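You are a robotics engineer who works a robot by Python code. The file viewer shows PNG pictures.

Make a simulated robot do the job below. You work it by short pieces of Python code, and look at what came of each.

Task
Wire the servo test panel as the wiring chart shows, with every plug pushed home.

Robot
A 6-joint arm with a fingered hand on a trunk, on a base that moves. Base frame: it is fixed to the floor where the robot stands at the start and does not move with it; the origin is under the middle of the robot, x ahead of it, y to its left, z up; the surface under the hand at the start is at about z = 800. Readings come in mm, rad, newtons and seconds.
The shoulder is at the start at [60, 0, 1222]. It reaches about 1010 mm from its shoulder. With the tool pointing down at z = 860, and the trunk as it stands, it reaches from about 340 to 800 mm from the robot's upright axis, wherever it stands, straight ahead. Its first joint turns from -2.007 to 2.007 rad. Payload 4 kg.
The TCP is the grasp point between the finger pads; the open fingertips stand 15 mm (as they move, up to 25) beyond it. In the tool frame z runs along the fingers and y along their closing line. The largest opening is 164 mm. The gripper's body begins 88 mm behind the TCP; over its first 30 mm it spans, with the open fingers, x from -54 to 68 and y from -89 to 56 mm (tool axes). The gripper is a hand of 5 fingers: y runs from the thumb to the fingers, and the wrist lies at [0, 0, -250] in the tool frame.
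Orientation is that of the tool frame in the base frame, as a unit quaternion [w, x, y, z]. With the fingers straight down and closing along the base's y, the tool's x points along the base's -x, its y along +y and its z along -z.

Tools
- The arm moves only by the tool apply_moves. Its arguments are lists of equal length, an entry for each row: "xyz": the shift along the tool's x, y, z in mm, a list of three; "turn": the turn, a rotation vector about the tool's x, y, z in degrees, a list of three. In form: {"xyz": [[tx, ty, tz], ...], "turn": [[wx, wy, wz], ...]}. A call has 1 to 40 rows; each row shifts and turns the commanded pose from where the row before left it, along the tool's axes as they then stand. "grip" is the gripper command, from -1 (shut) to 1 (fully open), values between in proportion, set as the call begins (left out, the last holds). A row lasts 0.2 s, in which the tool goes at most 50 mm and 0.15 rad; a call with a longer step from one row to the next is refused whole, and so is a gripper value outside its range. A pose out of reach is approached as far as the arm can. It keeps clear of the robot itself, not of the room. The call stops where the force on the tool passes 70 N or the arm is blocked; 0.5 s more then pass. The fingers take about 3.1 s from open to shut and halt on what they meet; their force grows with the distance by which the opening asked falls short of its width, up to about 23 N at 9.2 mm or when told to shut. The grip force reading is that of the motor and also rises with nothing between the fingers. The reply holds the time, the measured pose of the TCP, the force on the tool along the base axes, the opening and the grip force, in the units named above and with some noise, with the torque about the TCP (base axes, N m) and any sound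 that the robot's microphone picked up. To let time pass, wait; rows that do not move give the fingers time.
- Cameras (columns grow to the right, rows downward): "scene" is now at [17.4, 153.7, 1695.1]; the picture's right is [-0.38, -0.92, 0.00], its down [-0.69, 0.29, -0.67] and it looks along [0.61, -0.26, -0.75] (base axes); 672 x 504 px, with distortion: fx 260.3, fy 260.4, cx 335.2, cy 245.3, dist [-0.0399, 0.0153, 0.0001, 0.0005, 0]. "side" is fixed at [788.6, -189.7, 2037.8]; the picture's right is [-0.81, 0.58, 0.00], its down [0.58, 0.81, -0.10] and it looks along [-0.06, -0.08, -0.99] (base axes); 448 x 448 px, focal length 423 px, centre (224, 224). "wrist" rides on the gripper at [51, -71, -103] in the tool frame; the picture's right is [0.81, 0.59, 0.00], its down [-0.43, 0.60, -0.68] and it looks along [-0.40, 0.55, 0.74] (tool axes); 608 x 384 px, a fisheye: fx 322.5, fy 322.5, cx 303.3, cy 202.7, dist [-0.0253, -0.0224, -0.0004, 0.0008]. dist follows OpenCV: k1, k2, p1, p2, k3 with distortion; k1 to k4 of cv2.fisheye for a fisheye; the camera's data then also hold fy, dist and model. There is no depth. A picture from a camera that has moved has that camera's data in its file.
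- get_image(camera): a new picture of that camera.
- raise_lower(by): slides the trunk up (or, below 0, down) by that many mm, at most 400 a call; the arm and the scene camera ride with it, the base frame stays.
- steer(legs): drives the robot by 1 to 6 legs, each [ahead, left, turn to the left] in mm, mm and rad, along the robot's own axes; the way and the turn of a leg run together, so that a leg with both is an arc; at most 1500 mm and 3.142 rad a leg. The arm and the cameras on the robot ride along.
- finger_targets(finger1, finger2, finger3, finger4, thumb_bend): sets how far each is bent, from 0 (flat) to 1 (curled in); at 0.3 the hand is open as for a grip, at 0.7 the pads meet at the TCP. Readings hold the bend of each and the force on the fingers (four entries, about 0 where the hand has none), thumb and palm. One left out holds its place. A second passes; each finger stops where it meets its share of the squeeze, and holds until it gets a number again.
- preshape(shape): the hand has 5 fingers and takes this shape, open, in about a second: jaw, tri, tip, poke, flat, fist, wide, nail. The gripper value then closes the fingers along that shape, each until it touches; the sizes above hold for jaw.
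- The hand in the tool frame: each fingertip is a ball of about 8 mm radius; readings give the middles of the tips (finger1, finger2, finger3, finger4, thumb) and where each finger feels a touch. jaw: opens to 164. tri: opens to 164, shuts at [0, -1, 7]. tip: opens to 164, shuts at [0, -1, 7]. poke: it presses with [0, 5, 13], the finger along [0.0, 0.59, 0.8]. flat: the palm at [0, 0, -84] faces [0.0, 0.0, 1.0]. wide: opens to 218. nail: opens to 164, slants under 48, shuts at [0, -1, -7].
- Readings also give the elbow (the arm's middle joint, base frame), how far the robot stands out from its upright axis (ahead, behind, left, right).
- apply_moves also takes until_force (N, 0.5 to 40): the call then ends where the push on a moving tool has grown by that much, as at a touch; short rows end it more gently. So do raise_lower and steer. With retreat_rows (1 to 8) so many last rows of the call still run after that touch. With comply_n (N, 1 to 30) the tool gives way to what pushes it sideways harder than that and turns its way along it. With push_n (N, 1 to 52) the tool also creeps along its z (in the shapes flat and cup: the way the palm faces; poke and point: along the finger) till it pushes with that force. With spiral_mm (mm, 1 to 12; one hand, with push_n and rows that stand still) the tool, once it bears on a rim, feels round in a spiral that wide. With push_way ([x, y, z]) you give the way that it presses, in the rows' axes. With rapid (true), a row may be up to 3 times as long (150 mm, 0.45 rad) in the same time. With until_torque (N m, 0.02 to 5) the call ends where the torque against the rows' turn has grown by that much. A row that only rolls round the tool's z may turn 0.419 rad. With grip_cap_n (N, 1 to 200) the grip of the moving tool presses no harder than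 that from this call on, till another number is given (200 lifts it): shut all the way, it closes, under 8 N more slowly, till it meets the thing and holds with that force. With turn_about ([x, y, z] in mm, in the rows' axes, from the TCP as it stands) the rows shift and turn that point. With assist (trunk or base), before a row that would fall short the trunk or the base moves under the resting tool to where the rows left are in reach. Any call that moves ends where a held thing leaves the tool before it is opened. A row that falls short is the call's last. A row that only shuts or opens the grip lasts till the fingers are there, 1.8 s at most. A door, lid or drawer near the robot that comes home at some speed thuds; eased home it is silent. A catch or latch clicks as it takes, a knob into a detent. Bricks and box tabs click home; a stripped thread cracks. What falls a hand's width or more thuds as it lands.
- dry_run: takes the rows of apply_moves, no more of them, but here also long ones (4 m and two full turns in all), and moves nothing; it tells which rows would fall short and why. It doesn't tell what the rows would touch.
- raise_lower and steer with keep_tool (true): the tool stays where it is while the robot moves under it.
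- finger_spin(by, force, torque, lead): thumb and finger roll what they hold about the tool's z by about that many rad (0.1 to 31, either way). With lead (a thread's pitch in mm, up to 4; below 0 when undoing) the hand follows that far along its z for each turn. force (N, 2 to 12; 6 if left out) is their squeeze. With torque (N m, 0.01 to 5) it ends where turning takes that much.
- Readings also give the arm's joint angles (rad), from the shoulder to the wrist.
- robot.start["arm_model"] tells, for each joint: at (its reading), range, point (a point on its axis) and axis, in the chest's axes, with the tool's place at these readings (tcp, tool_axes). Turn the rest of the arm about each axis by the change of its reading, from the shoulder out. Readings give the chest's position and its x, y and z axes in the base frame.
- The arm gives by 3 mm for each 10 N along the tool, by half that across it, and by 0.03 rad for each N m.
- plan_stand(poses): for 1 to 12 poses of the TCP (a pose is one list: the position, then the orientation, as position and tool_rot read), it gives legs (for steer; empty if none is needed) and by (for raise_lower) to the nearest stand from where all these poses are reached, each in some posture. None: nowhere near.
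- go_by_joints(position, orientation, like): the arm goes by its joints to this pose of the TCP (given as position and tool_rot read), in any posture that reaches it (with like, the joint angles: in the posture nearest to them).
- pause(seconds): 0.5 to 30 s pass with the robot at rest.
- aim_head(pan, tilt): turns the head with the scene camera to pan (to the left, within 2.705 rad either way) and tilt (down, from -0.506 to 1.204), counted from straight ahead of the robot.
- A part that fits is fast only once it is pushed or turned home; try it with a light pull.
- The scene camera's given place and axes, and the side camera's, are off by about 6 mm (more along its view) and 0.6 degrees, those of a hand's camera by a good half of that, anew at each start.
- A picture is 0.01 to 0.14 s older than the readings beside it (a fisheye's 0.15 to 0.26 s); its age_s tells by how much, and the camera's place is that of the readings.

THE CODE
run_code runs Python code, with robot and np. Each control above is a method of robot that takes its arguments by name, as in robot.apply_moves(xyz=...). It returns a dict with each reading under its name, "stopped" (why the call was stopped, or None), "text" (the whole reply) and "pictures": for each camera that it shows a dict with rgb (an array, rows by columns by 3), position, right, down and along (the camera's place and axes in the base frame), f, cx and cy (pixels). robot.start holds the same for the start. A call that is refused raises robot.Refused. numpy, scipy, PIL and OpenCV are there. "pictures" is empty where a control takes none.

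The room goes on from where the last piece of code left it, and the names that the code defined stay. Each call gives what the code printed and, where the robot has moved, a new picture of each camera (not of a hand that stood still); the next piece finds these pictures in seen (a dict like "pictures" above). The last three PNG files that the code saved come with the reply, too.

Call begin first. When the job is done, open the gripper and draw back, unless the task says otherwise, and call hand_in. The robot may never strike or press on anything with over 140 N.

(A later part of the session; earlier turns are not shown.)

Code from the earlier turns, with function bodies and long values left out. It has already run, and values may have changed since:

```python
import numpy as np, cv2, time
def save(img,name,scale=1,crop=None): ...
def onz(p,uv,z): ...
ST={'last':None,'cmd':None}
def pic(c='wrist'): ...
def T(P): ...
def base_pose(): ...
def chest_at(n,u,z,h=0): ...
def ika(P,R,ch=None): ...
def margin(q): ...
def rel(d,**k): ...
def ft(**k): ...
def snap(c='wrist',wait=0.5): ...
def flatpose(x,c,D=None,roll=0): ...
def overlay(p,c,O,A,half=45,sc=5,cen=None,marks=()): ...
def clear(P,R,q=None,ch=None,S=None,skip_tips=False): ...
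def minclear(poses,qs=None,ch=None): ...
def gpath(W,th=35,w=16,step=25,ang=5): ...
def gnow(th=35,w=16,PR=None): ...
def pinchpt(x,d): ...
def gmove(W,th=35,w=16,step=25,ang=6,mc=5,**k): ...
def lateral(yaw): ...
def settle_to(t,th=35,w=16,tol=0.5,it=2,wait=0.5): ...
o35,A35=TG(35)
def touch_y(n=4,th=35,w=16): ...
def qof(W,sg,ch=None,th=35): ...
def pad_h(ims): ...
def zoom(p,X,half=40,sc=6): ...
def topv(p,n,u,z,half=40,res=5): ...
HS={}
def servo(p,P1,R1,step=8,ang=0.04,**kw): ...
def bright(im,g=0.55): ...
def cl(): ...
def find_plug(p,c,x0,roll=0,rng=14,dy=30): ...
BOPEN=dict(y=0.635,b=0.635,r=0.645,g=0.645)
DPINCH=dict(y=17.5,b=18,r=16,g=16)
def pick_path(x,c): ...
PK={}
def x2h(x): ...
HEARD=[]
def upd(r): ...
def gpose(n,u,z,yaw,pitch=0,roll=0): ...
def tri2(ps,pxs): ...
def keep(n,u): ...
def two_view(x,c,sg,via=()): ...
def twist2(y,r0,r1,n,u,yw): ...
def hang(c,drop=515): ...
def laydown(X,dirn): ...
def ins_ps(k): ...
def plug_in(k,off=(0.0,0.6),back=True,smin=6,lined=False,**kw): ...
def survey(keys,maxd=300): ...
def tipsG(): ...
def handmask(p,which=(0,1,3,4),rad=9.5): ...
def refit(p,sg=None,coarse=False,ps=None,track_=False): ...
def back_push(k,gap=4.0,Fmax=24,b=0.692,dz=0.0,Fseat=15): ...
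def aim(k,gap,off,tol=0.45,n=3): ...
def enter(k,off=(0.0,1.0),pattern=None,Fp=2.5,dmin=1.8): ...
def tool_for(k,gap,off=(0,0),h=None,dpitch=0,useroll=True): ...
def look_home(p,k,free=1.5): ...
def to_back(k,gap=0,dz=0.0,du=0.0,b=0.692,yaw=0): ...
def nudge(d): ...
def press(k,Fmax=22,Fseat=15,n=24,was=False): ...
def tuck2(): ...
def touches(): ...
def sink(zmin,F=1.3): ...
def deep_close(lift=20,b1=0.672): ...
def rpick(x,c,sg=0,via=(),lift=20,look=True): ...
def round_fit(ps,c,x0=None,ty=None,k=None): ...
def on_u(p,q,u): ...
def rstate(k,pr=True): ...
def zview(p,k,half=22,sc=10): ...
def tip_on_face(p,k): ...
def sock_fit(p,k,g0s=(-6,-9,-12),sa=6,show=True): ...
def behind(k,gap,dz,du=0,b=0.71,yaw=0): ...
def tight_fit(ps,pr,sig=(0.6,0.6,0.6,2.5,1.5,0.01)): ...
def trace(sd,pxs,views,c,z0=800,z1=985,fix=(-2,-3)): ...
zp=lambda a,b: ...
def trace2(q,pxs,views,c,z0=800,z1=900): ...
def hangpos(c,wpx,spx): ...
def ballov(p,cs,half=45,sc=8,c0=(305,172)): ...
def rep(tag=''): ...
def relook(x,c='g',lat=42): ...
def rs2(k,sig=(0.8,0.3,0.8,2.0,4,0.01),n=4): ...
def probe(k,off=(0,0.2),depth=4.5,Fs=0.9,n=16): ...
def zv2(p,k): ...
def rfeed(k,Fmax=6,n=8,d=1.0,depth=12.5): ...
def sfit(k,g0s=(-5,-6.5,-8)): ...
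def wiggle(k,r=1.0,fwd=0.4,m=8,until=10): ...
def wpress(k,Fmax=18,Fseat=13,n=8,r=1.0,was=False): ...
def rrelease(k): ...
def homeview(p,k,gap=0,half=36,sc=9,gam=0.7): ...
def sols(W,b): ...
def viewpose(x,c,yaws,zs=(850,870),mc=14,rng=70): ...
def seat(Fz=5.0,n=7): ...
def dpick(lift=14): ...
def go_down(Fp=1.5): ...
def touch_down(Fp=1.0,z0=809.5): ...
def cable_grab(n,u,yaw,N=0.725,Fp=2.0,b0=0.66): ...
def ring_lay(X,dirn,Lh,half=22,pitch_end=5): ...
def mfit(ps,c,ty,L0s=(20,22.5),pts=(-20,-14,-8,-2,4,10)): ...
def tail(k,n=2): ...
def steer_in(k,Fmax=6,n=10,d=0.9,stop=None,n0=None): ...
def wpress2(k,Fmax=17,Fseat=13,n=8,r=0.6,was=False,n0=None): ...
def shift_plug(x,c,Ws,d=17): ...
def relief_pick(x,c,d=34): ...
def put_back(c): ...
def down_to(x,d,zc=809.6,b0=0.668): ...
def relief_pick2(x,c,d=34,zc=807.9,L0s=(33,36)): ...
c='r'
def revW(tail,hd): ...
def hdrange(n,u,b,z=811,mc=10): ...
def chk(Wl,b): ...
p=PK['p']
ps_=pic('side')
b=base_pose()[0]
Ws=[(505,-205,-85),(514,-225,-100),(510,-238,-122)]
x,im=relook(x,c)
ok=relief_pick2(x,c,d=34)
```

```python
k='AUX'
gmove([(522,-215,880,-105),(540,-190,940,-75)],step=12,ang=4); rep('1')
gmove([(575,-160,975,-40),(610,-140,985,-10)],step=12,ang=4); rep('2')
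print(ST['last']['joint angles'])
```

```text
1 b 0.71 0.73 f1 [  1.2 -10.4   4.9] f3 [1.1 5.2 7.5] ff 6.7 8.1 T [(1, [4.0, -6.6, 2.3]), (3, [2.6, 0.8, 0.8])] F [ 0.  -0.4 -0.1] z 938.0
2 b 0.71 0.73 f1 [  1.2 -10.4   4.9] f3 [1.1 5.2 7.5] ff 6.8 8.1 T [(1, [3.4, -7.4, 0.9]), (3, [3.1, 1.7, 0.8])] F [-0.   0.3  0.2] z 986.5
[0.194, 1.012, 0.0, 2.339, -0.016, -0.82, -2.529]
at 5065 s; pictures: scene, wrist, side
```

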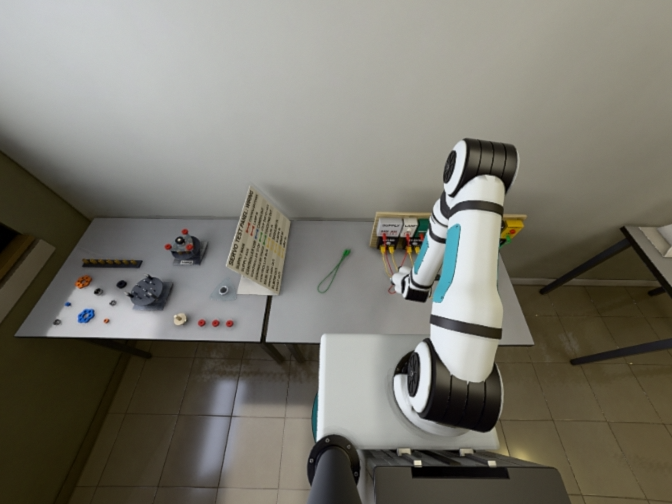

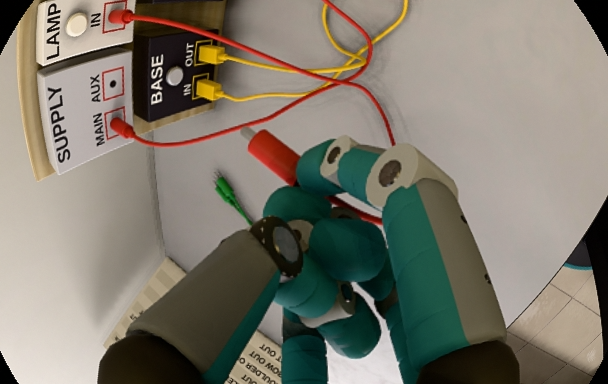

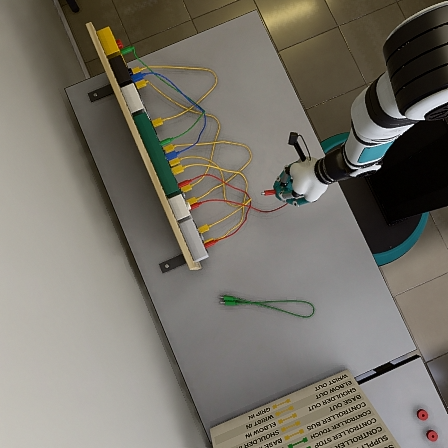

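```python
gmove([(715,-133,985,0)],step=12,ang=4); rep('3'); keep(245,-25); rep('4')
im0=mfit([snap()],c,touch_y(4),L0s=(33,36),pts=(-8,-2,4))
p,im=rs2(k); servo(p,*tool_for(k,20)); p,im2=rs2(k); save(pad_h([im0,im,im2]),'a.png'); print(gnow())
```

```text
3 b 0.71 0.73 f1 [  1.2 -10.4   4.9] f3 [1.1 5.2 7.5] ff 6.6 8.1 T [(1, [3.9, -7.5, 1.0]), (3, [3.9, 1.4, 0.5])] F [-0.1  0.1  0.1] z 985.9
base (array([244.56, -25.15]), np.float64(0.0002928323655411458)) None
None [ 715.32 -131.76  985.49   -0.11   -0.13    0.15] [0.38, 1.011, 0.0, 2.302, -0.312, -0.775, -2.599]
4 b 0.71 0.73 f1 [  1.2 -10.4   4.9] f3 [1.1 5.2 7.5] ff 6.8 8.1 T [(1, [4.1, -6.8, 1.1]), (3, [4.5, 0.9, 0.4])] F [-0.5 -0.1 -0.1] z 985.5
  fit [34.4 -2.4  1.5 -4.7 -1.7  0. ] e 0.24 n 152
  fit [34.5 -2.4  1.5 -4.6 -1.6  0. ] e 0.24 n 152
touch [[4.5, -6.7, 1.6], [3.5, 1.4, 0.7]] yaw 6.5 fit [34.6 -2.2  1.2 -4.8 -1.9  0. ] e 0.25 n 153 
   tip [-73.1  -5.1  17.7  -4.8  -2.    0.2] nl 1 ff [6.8, 0.0, 8.2] {}
touch [[4.0, -6.5, 1.2], [3.7, 0.9, 0.9]] yaw 1.9 fit [34.4 -2.3  1.2 -5.4 -3.2  0. ] e 0.22 n 155 
   tip [-20.8   0.5   1.   -0.6  -1.2   0. ] nl 1 ff [6.8, 0.1, 8.2] {}
[ 767.5  -130.19  969.82    4.62    2.01    0.16]
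at 5078 s; pictures: scene, wrist, side, a.png
```

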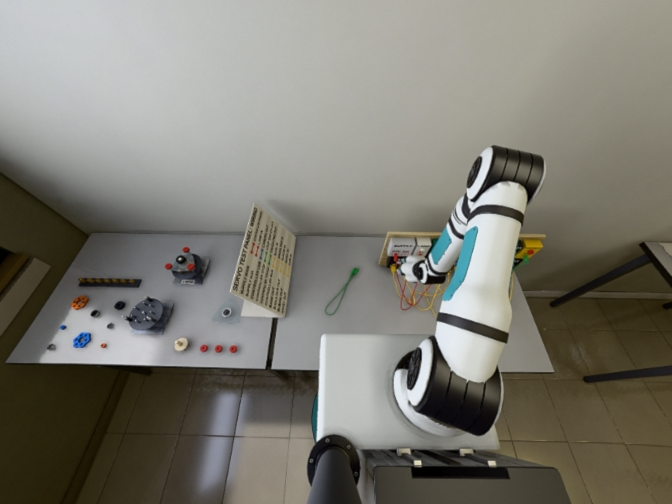

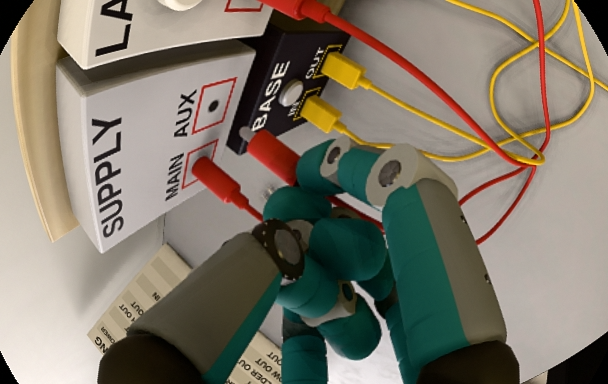

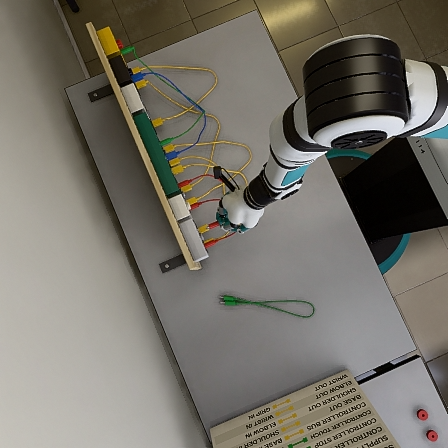

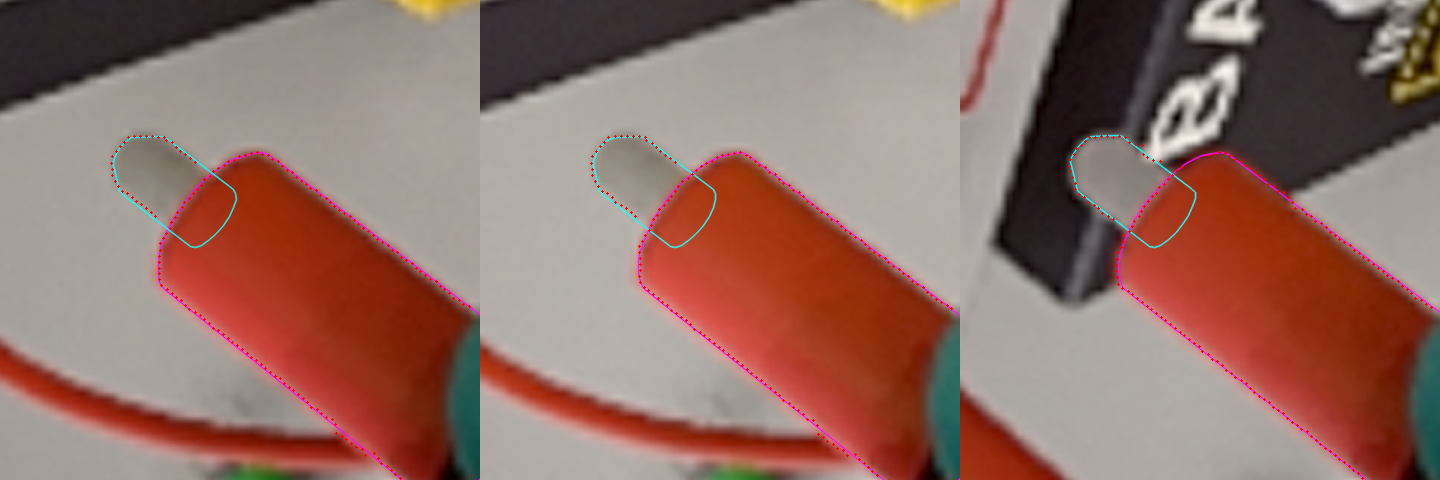

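```python
HS['h']=x2h(np.array([34.5,-2.3,1.3,-5.0,-2.5,0])); p['h']=HS['h']
servo(p,*tool_for(k,3.5,(0,0.2))); print(cl())
p=probe(k,depth=6)
save(bright(zoom(p,(255,140),50,7),.8),'a.png')
```

```text
{'pMAIN': 22.9}
  tip [-3.3 -0.6  1. ] nl 0 F [-0.1 -0.3 -0.3] ff 6.8 8.2 [[4.2, -6.3, 1.0], [4.4, 0.8, 1.0]]
  tip [-1.4 -0.1  0. ] nl 0 F [0.2 0.1 0.1] ff 6.8 8.1 [[4.3, -6.5, 1.2], [4.2, 1.7, 1.6]]
  tip [-1.   0.1  0.4] nl 0 F [-0.  -0.1 -0.4] ff 6.8 8.2 [[3.7, -7.4, 0.7], [4.2, 1.0, 0.9]]
  tip [-1.   0.1  0.4] nl 0 F [-0.1 -0.6  0. ] ff 6.8 8.2 [[4.6, -6.4, 1.1], [3.6, 1.0, 1.5]]
  tip [ 0.1 -0.3 -0.7] nl 0 F [0.  0.6 0.2] ff 6.3 8.5 [[2.9, -5.8, 1.0], [6.2, 2.8, 1.9]]
  tip [ 0.9 -0.4  0.2] nl 0 F [-0.8  0.2 -0.2] ff 6.9 8.5 [[2.9, -6.1, 2.3], [4.8, 1.3, 1.5]]
  tip [ 1.1 -0.2  1.5] nl 0 F [-1.9 -0.1 -0.2] ff 7.8 9.0 [[3.7, -7.1, 1.5], [3.8, 1.3, 1.4]]
at 5085 s; pictures: scene, wrist, side, a.png
```

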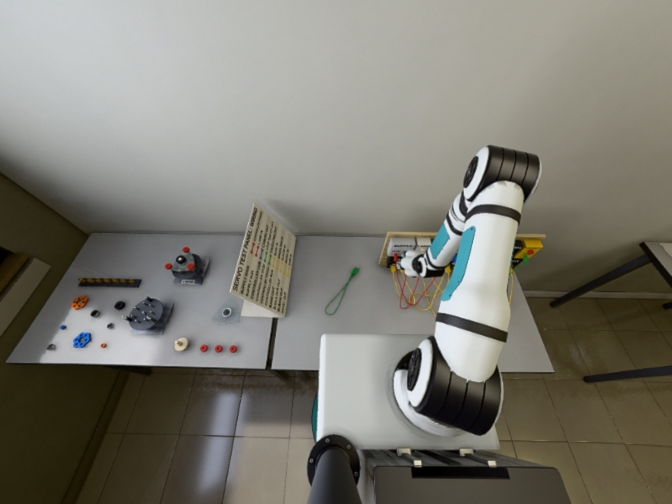

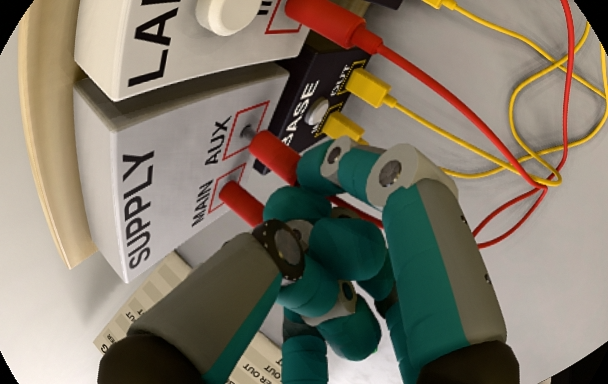

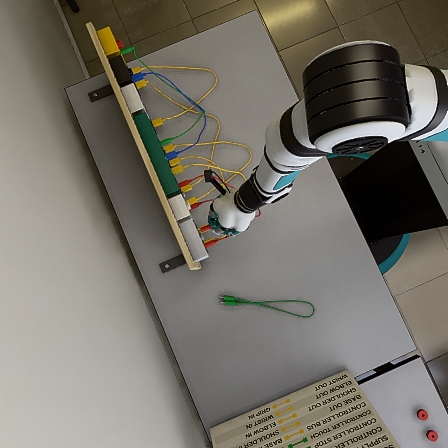

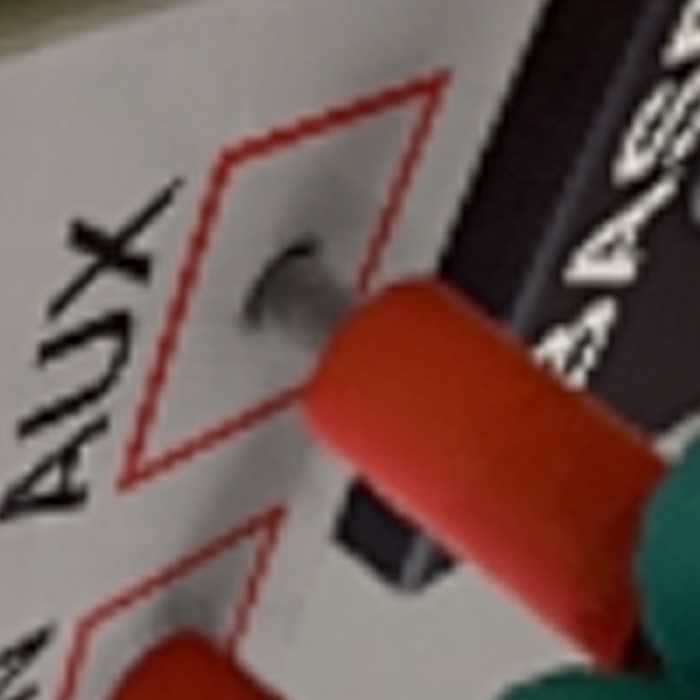

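```python
N0=len(HEARD); p=steer_in(k,Fmax=5.5,n0=N0); x_,im=sfit(k); save(pad_h([im,bright(zoom(p,(255,140),50,5),.8)]),'a.png')
```

```text
tail [-39.9  -0.1   0.7] F [-1.5 -0.6 -0.1] ff 7.8 0.0 9.1 {'pMAIN': 20.3} 
  tail [-38.5   0.1  -0.2] F [-2.6 -0.4  0.4] ff 8.0 0.0 10.3 {'pMAIN': 19.5} 
  tail [-38.2  -0.1   1.1] F [-2.5  0.2  0.3] ff 7.4 0.1 10.4 {'pMAIN': 20.0} 
  tail [-37.5  -0.6  -0. ] F [-2.5  0.9 -0.1] ff 7.2 0.0 10.7 {'pMAIN': 20.5} 
  tail [-38.   -0.4  -1. ] F [-2.9  0.1  0.2] ff 7.8 0.0 10.9 {'pMAIN': 20.1} 
  tail [-35.9  -0.1   0. ] F [-4.1  0.4 -0.1] ff 7.6 0.0 11.1 {'pMAIN': 18.8} 
  tail [-35.4   0.7   0.2] F [-5.2 -0.4  0.1] ff 8.5 0.0 11.8 {'pMAIN': 17.5} 
  tail [-35.8   0.2  -0.7] F [-5.5 -0.4  0.6] ff 8.8 0.0 12.0 {'pMAIN': 17.7} 
AUX gap 6.3 off [0.5 1.2] yaw 2.7 pitch 1.7 e 0.32
   G [-40.35   2.98   0.27] nl 0
at 5098 s; pictures: scene, wrist, side, a.png
```

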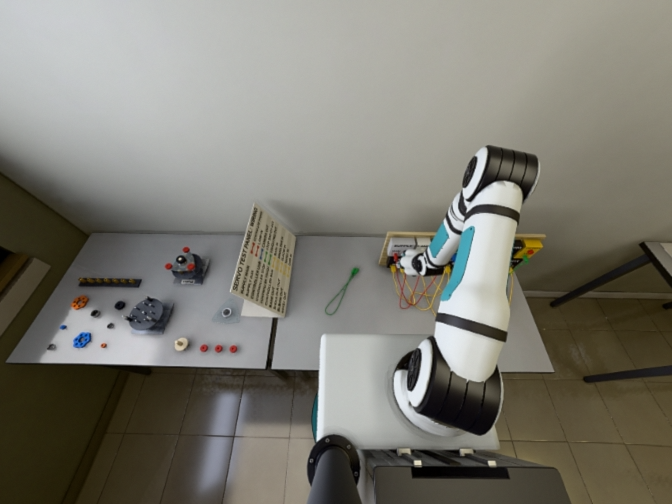

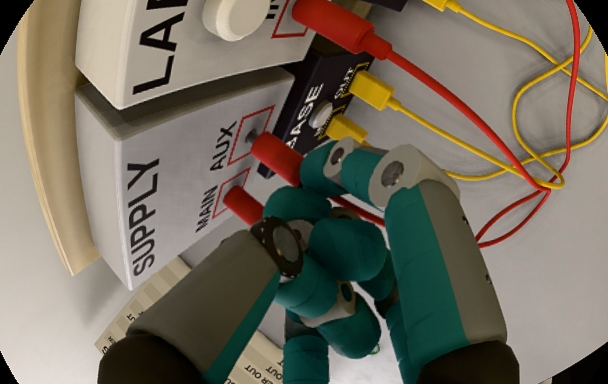

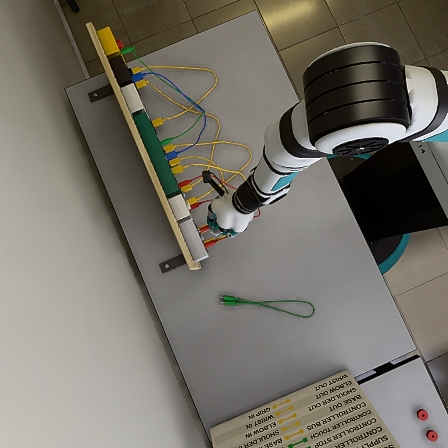

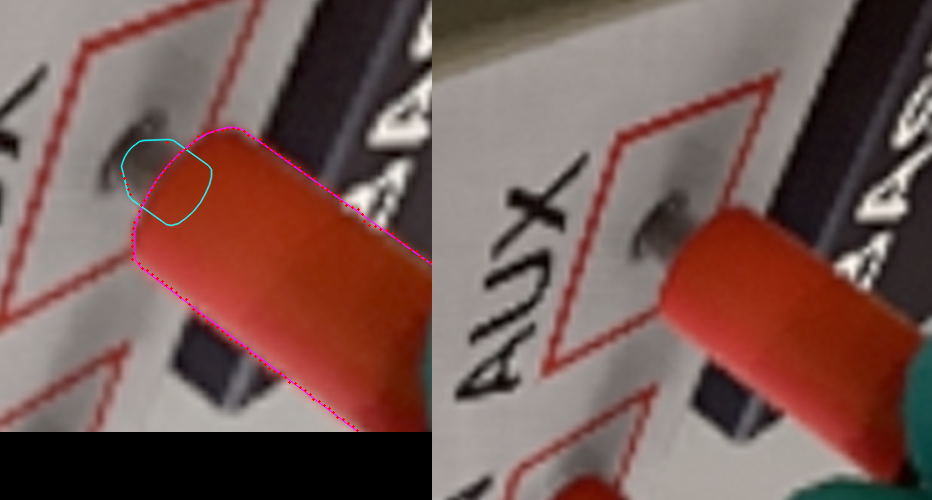

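```python
s=wpress2(k,n=10,n0=N0,Fseat=12.5); print(s,HEARD[N0:])
x_,im=sfit(k,g0s=(-0.5,-2,-5)); save(im,'a.png')
```

```text
G [-38.3   2.9  -0.9] tail [-34.3   0.5  -2.3] F [-6.7  0.1  0.2] ff 8.6 0.0 11.2 {'pMAIN': 16.6}  
  G [-37.3   1.9   0.7] tail [-33.3  -0.6  -1.6] F [-7.4  0.6 -0.1] ff 8.4 0.1 10.0 {'pMAIN': 17.5}  
  G [-37.4   2.2  -1.1] tail [-33.7   0.6  -3.3] F [-8.9 -0.1  0.1] ff 9.4 0.1 10.5 {'pMAIN': 16.1}  
  G [-35.3   2.5  -0.7] tail [-32.6   0.6  -3.3] F [-11.2   0.4  -0.2] ff 9.8 0.1 11.5 {'mods': 23.5, 'pMAIN': 15.2}  
  G [-33.6   2.7  -0.9] tail [-31.6   1.3  -4.1] F [-11.9   0.5   0.7] ff 10.6 0.1 11.8 {'mods': 21.7, 'pMAIN': 14.7}  
  G [-33.2   2.9  -0.1] tail [-30.9   2.   -3.1] F [-13.3   0.8   0.8] ff 10.5 0.1 12.6 {'mods': 21.4, 'pMAIN': 14.5}  
  G [-31.9   4.3  -1.3] tail [-30.1   2.   -4.5] F [-15.2   0.    1.9] ff 12.0 0.0 13.2 {'mods': 20.0, 'pMAIN': 12.4}  
  G [-30.8   4.5  -0.5] tail [-29.9   2.2  -3.5] F [-15.   -0.3   1. ] ff 12.2 0.0 12.3 {'mods': 18.8, 'pMAIN': 11.6}  
   [5128.7] heard: snap
  G [-28.6   4.4  -0.1] tail [-26.3   2.5  -3.4] F [-13.7  -0.    3.1] ff 11.4 0.0 12.2 {'mods': 16.7, 'pMAIN': 10.7} * 
True [(5128.7, 'heard: snap')]
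AUX gap -0.3 off [0.2 0.1] yaw -0.1 pitch -3.1 e 0.21
   G [-29.15   4.56  -0.34] nl 0
at 5130 s; pictures: scene, wrist, side, a.png
```

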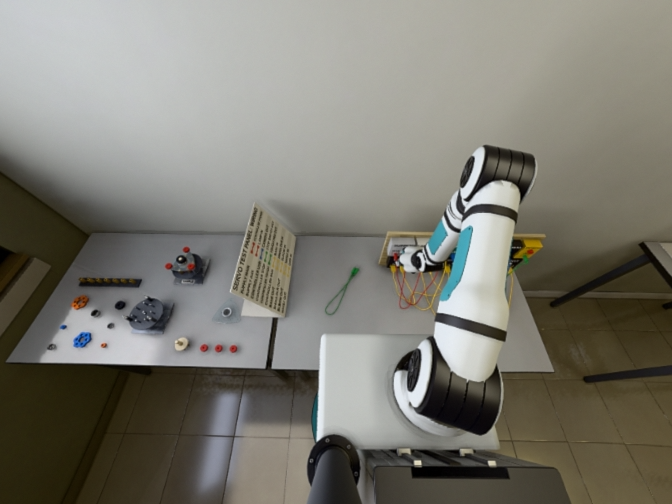

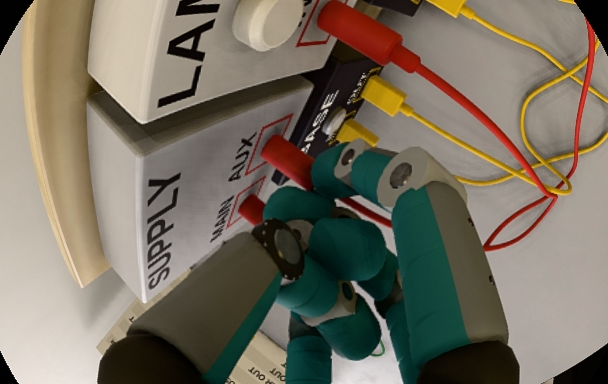

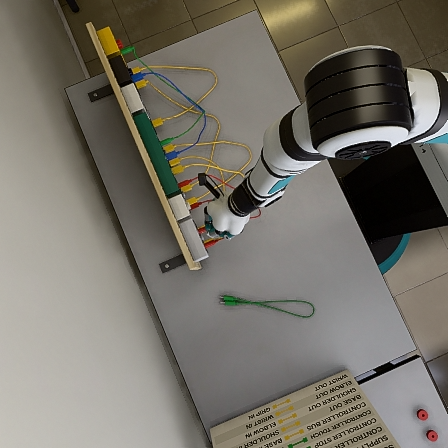

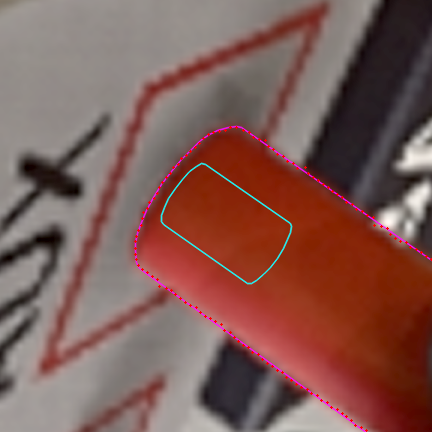

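```python
rrelease(k); print(gnow())
ims=survey(['LAMP','AUX','MAIN'])
if ims: save(np.hstack(ims),'a.png')
ps_=pic('side'); save(topv(ps_,740,100,803,half=160,res=3),'b.png')
```

```text
[ 739.95 -129.77  998.61    4.58    2.15    0.15]
nl 0 ['AUX 0.1 (p1.0 e0.43)', 'MAIN 0.4 (p0.1 e0.34)']
at 5144 s; pictures: scene, wrist, side, a.png, b.png
```

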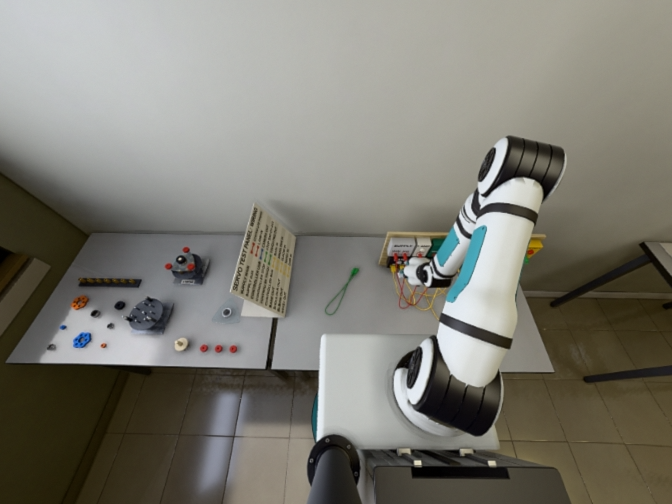

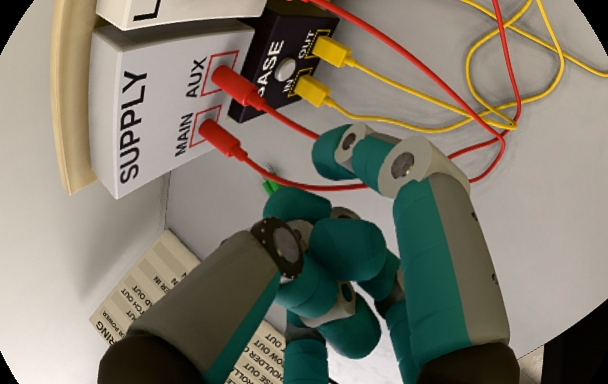

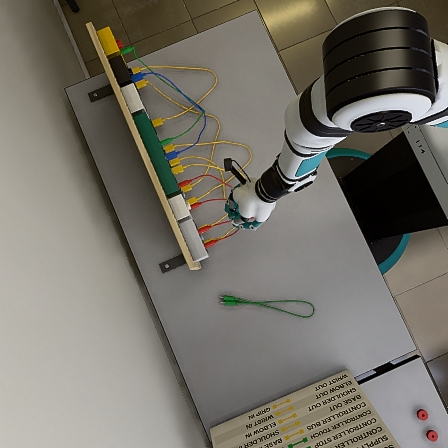

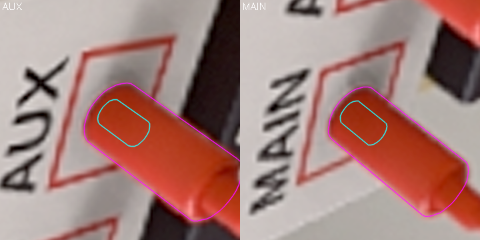

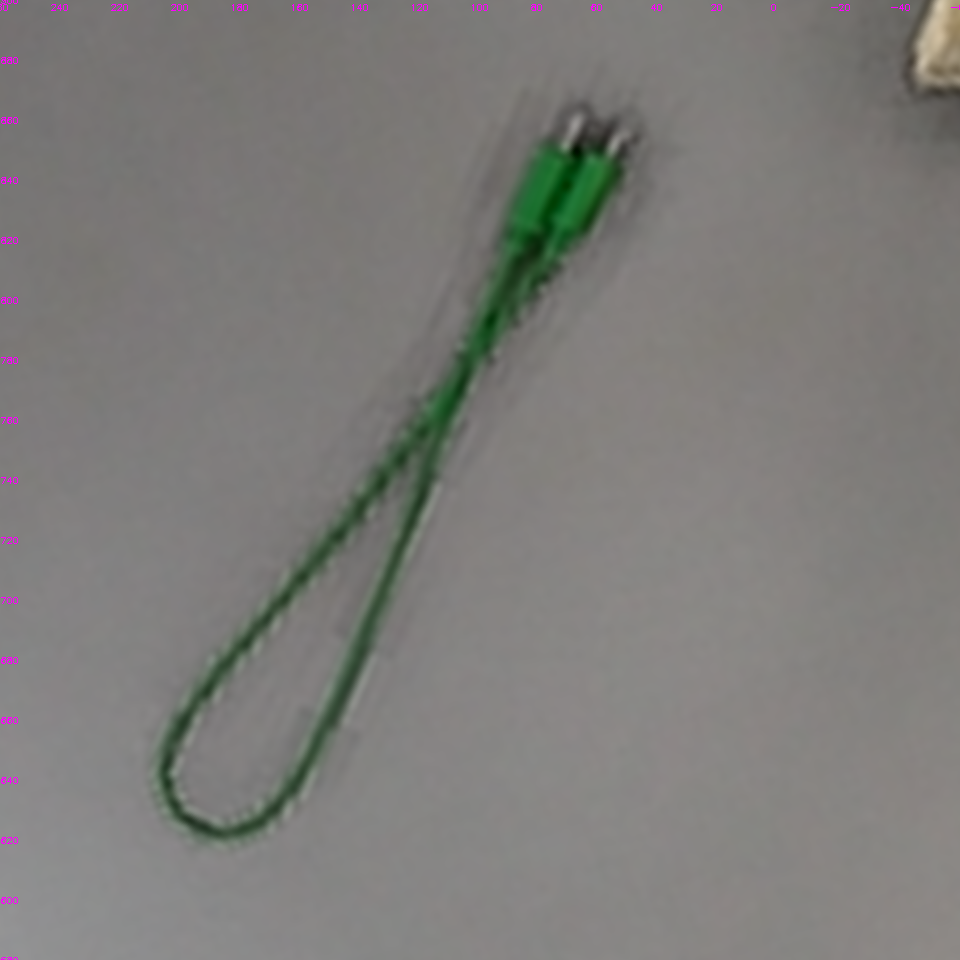

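```python
c='g'; xa=np.array([846.,54,-28]); xb=np.array([850.,68,-22])
Wl=pick_path(xa,c)+[(890,30,820,-28),(800,-0,820,-60),(700,20,820,-120)]
for b in [(245,-25),(200,30),(150,80),(100,130)]: print(b,chk(Wl,b))
print(BOPEN,DPINCH)
```

```text
(245, -25) [(0.2, 'mods', 95), (0.24, 'table', 34), (0.37, 'table', 34), (0.37, 'table', 2), (0.33, 'mods', 80), (0.17, 'table', 11), (0.24, 'table', 11), (0.25, 'table', 11)]
(200, 30) [(0.13, 'mods', 95), (0.16, 'table', 34), (0.29, 'table', 34), (0.28, 'table', 2), (0.25, 'mods', 80), (0.03, 'table', 11), (0.1, 'table', 11), (0.16, 'table', 11)]
(150, 80) [(-0.04, 'mods', 95), (-0.02, 'table', 34), (0.13, 'table', 34), (0.12, 'table', 2), (0.11, 'mods', 80), (0.0, 'table', 11), (-0.12, 'table', 11), (0.02, 'table', 11)]
(100, 130) [(0.02, 'mods', 95), (0.04, 'table', 34), (-0.12, 'table', 34), (-0.12, 'table', 2), (-0.12, 'mods', 80), (0.69, 'table', 11), (0.14, 'table', 11), (-0.13, 'table', 11)]
{'y': 0.635, 'b': 0.635, 'r': 0.645, 'g': 0.645} {'y': 18.5, 'b': 19.5, 'r': 35.5, 'g': 21}
at 5144 s; pictures: none, as the robot has not moved
```

```python
gmove([(690,-125,1030,0)]); 
v=pinchpt(xa,30)+52*lateral(-28)
gmove([(720,20,1000,-15),(*v,920,-28)]); ft(finger1=0.645,finger3=0.645); gmove([(*v,850,-28)],step=12); p=snap()
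save(pad_h([topv(p,820,75,806,half=55,res=7),bright(zoom(p,(400,110),110,3),.8)]),'a.png')
```

```text
at 5151 s; pictures: scene, wrist, side, a.png
```

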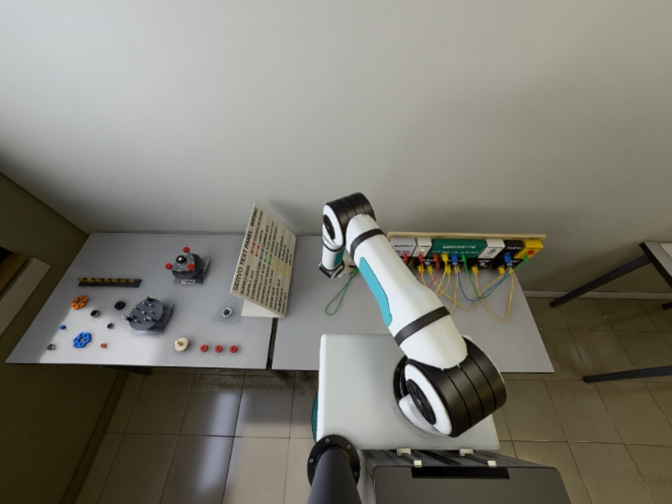

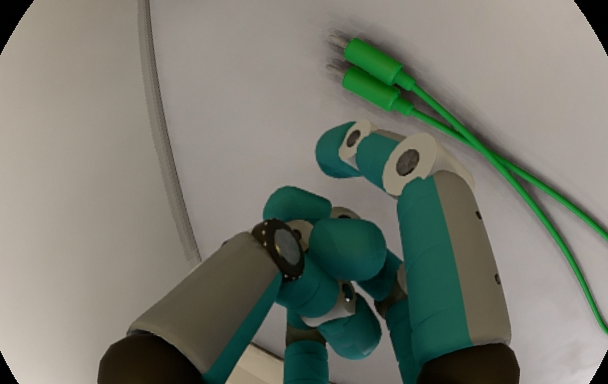

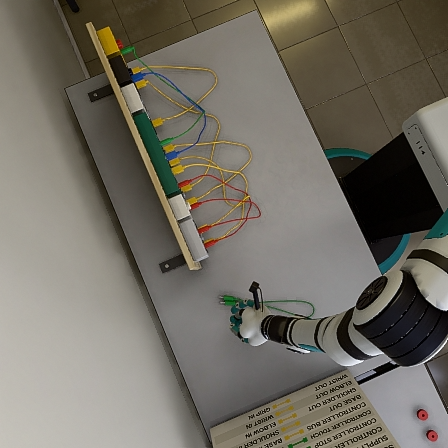

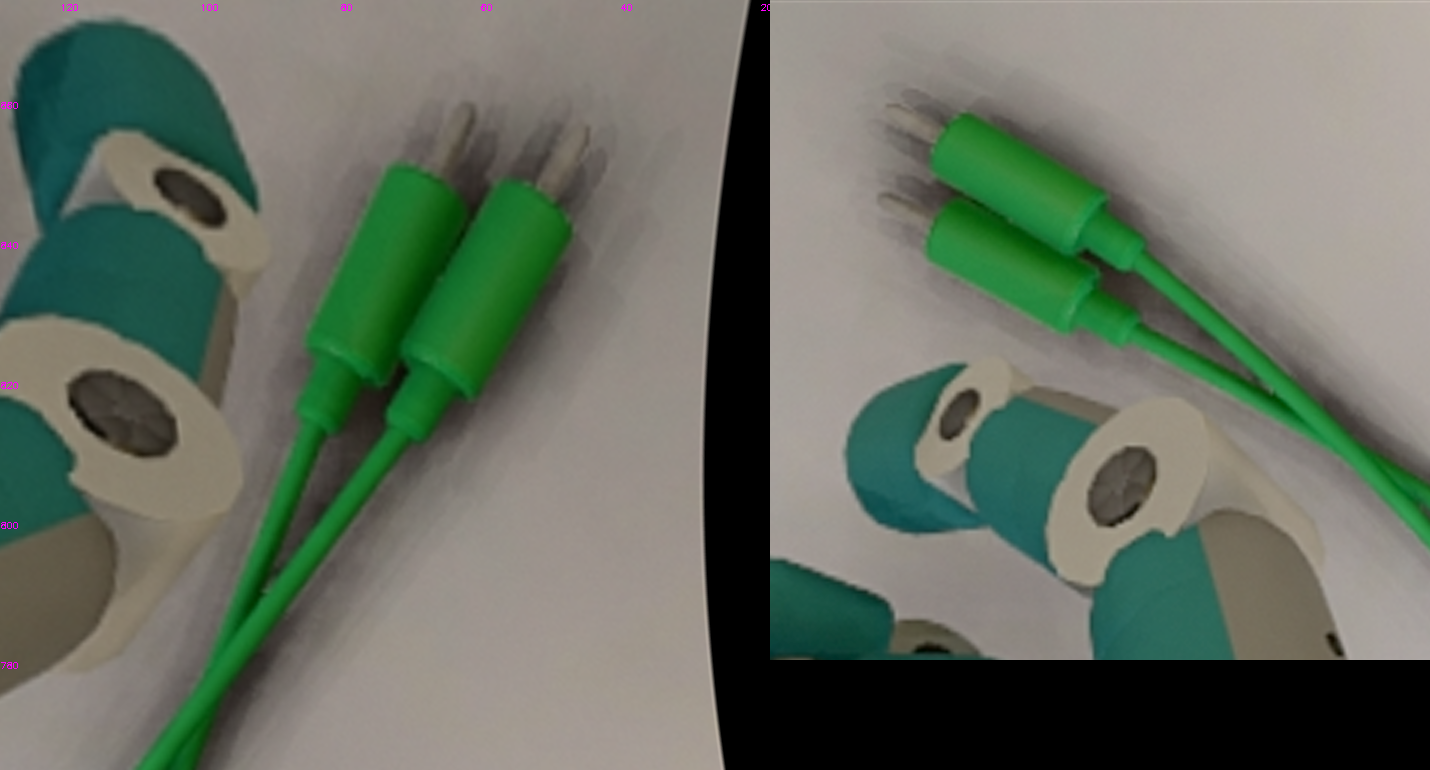

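```python
xa=np.array([845.3,53.6,-30.]); xb=np.array([848,68.7,-24.])
ft(finger1=0.66,finger3=0.66); r=upd(robot.pause(seconds=0.5)); t=(np.array(r['fingertips'])-o35)@A35; print(t[0],t[2])
fw_=np.array([np.cos(np.radians(-30)),np.sin(np.radians(-30))]); g=pinchpt(xa,13)-t[0][1]*lateral(-30)-t[0][0]*fw_+0.5*lateral(-30)
gmove([(*g,850,-30),(*g,832,-30)],step=10); settle_to([*g,830],tol=0.6); rel([0,0,825-gnow()[2]],step=1.5,until_force=1.2)
for i in range(8):
    r=upd(robot.pause(seconds=0.5))
    if T(r['mean force'])[2]>1.0 and touches(): break
    nudge([0,0,-0.7])
rep('on plug'); p=snap(); save(bright(zoom(p,(330,160),90,4),.8),'a.png'); print(gnow()[:2]-g)
```

```text
[  1.   -15.19  -0.4 ] [ 0.08 16.41  0.42]
on plug b 0.66 0.66 f1 [ -0.1 -16.2   0.5] f3 [ 0.1 16.4  0.4] ff 3.4 0.0 T [(1, [0.1, -15.8, -8.7])] F [0.4 0.4 4.1] z 821.2
[ 0.81 -0.55]
at 5164 s; pictures: scene, wrist, side, a.png
```

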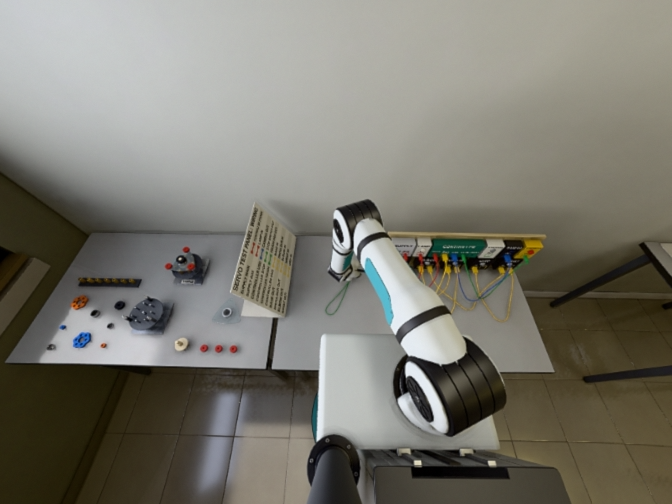

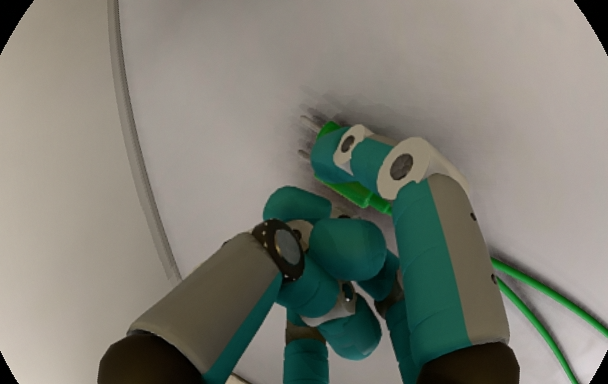

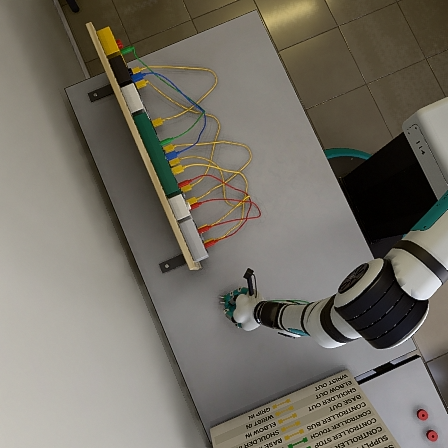

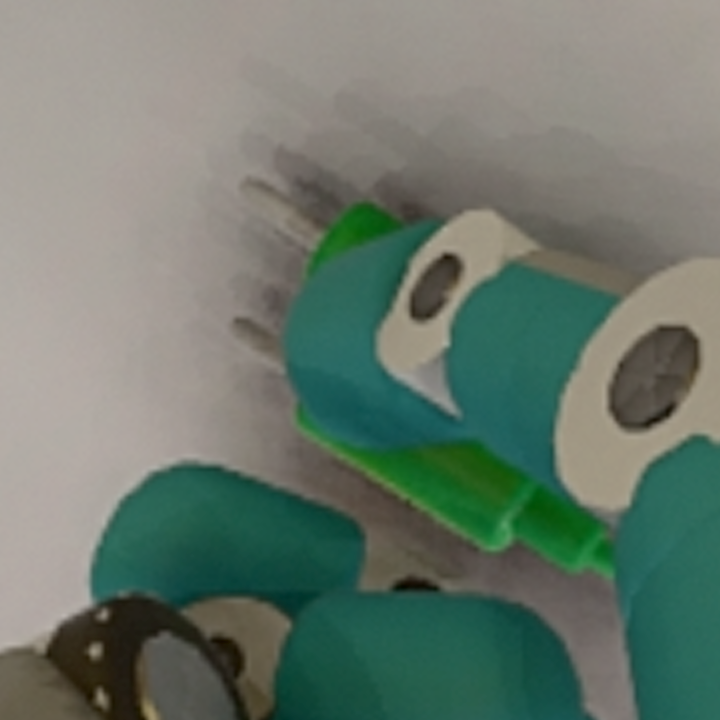

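```python
nudge([0,0,0.4]); rep('ease'); ims=[]
for i in range(2):
    rel([*(fw_*7),0],step=2); rep('drag'); ims.append(bright(zoom(snap(wait=0),(330,160),90,3),.8))
save(pad_h(ims),'a.png')
```

```text
ease b 0.62 0.66 f1 [  4.9 -23.    1.7] f3 [ 0.1 16.4  0.4] ff 0.1 0.0 T [] F [0.2 0.6 2.3] z 820.8
drag b 0.66 0.66 f1 [  0.7 -15.3   0.8] f3 [ 0.1 16.4  0.4] ff 0.1 0.1 T [] F [ 0.1  0.2 -0.2] z 822.8
drag b 0.66 0.66 f1 [  0.7 -15.3   0.8] f3 [ 0.1 16.4  0.4] ff 0.0 0.1 T [] F [ 0.4 -0.1  0. ] z 822.2
at 5171 s; pictures: scene, wrist, side, a.png
```

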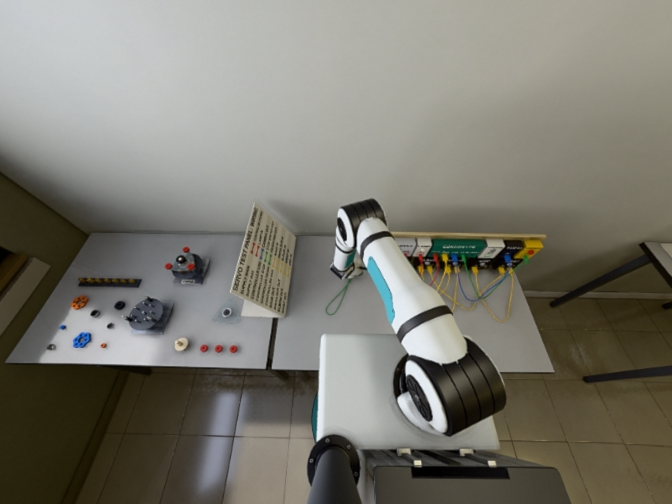

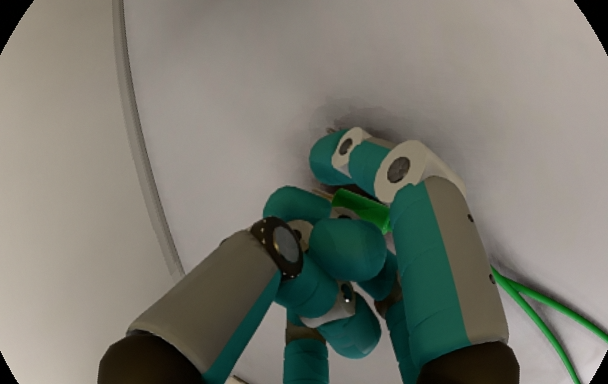

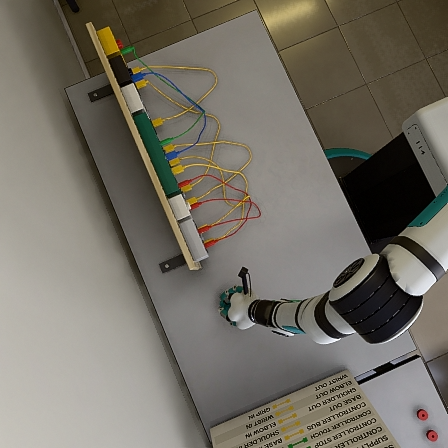

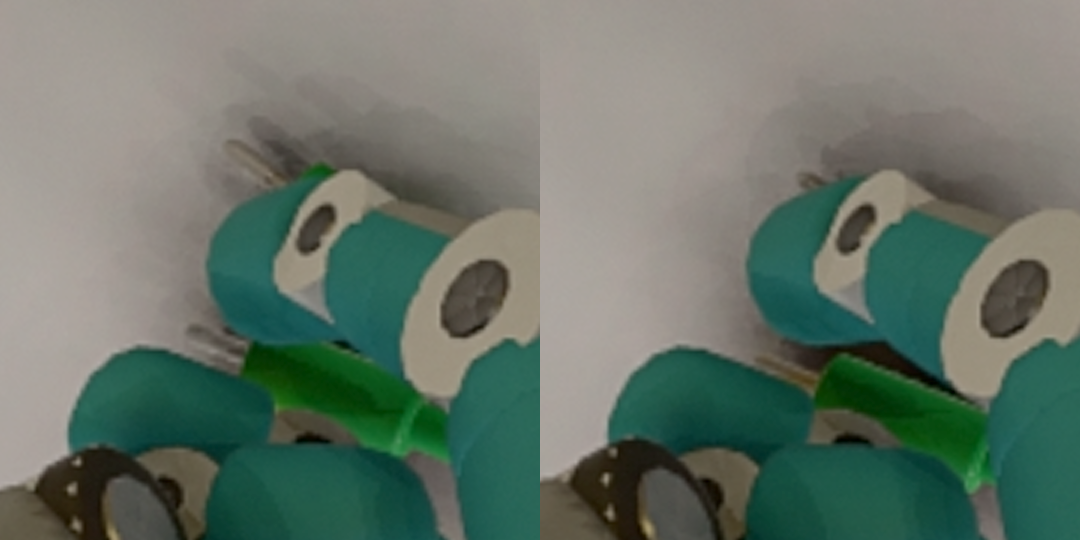

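```python
rel([0,0,28],step=5); gmove([(*v,850,-28)],step=12); p=snap()
save(pad_h([topv(p,820,70,806,half=55,res=7),bright(zoom(p,(400,110),110,3),.8)]),'a.png')
```

```text
at 5174 s; pictures: scene, wrist, side, a.png
```

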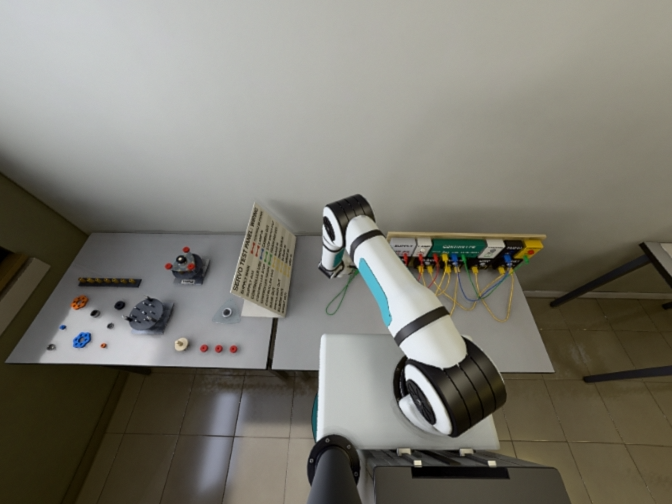

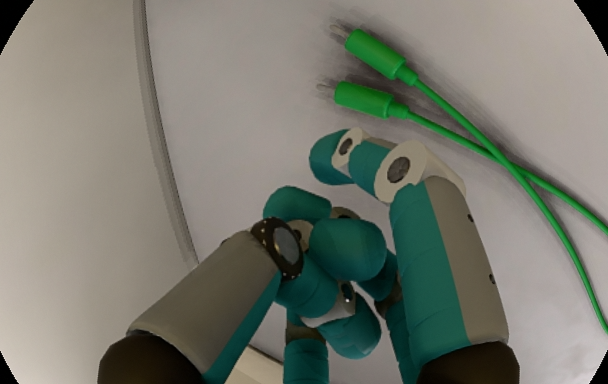

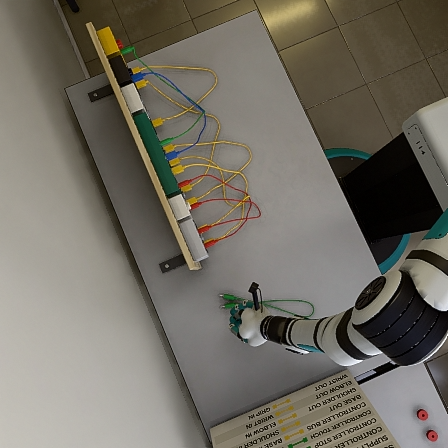

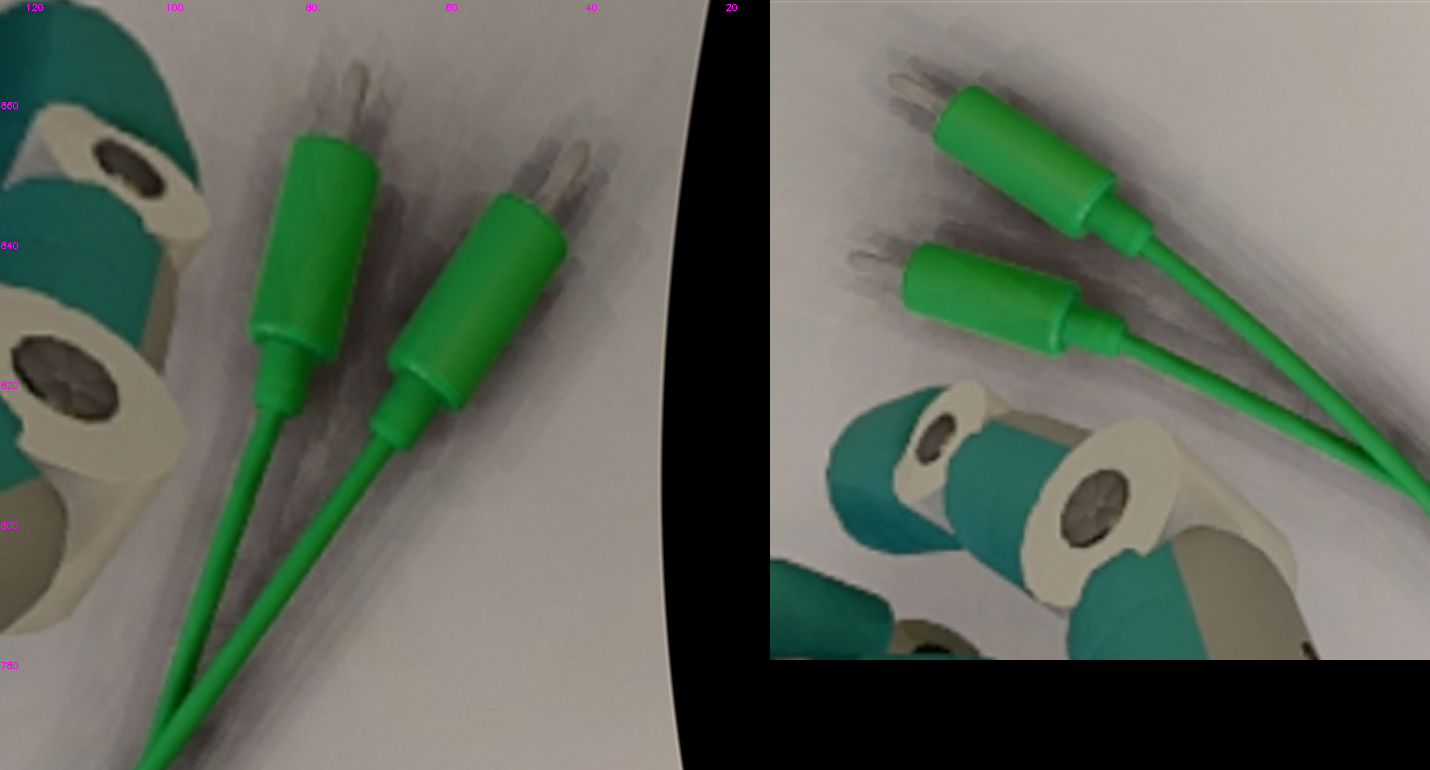

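```python
xa=np.array([843.2,48.5,-35.]); xb=np.array([852.5,76.5,-13.])
xa,e=find_plug(p,c,xa,rng=3,dy=5); xb,e2=find_plug(p,c,xb,rng=3,dy=5); print(xa,e,xb,e2)
def trackchk(W,b=None,q=None):
    ps=gpath([np.r_[np.array(a,float),[0]][:5] for a in W],35,16,15,5); ch_=chest_at(*(base_pose()[0] if b is None else b),1450)
    q=qof(W[0],-1,ch_); out=[]
    for P_ in ps:
        S=ika(*P_,ch_)
        if not S: return 'unreach'
        q=min(S,key=lambda s:np.abs(np.array(s)-q).max()); out.append(q)
    c_=minclear(ps,out,ch_); return round(float(min(margin(a) for a in out)),2),{a:b for a,b in c_.items() if b<50}
g=pinchpt(xa,14)
W1=[(*g,835,-35),(825,120,835,-15),(780,190,822,10),(690,250,822,50),(590,270,822,90),(510,260,822,110)]
print(trackchk(W1)); print(list(clear(*gpose(690,250,822,50)).items()))
save(pad_h([overlay(p,c,*flatpose(xa,c),half=45,sc=4),overlay(p,c,*flatpose(xb,c),half=45,sc=4)]),'a.png')
```

```text
[842.27  49.13 -34.38] 0.07103870327147029 [851.55  76.72 -13.79] 0.08520340392497086
(0.11, {'table': 14.4})
[('table', 14.423022987890704), ('mods', 225.20294419669693), ('board', 232.37060633903332), ('wall', 301.00514975774786), ('kBASE', 270.48565609580993), ('kELB', 391.0540118125257), ('kSH', 506.91936278277717), ('kGRIP', 620.7441215874476), ('kWR', 737.4473300933356), ('kLAMPK', 336.53681883104565), ('kPADK', 599.576073994116), ('kCAMK', 675.3435892827965), ('kSWK', 751.1483405189339), ('pWR_OUT', 760.8197872109829), ('pGRIP_IN', 607.0103593490952), ('pELB_OUT', 413.4831058175476), ('pWR_IN', 722.892605970122), ('pSH_OUT', 530.2295698212099), ('pELB_IN', 374.6777324386805), ('pSH_IN', 494.8652876211314), ('pBASE_OUT', 293.25163632652345), ('pBASE_IN', 255.60165593237156), ('pBUS', 422.1750223485842), ('pCAM', 673.4448054527802), ('pUSB', 458.29225874063695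), ('pSW', 750.4155916784648), ('pSTOP', 494.8798227804907), ('pMAIN', 237.0744952603401), ('pPOWER', 386.7504559298914), ('pLAMP', 332.97157840355027), ('pAUX', 275.4659159955198), ('chart', 111.51093981471008)]
at 5174 s; pictures: a.png
```

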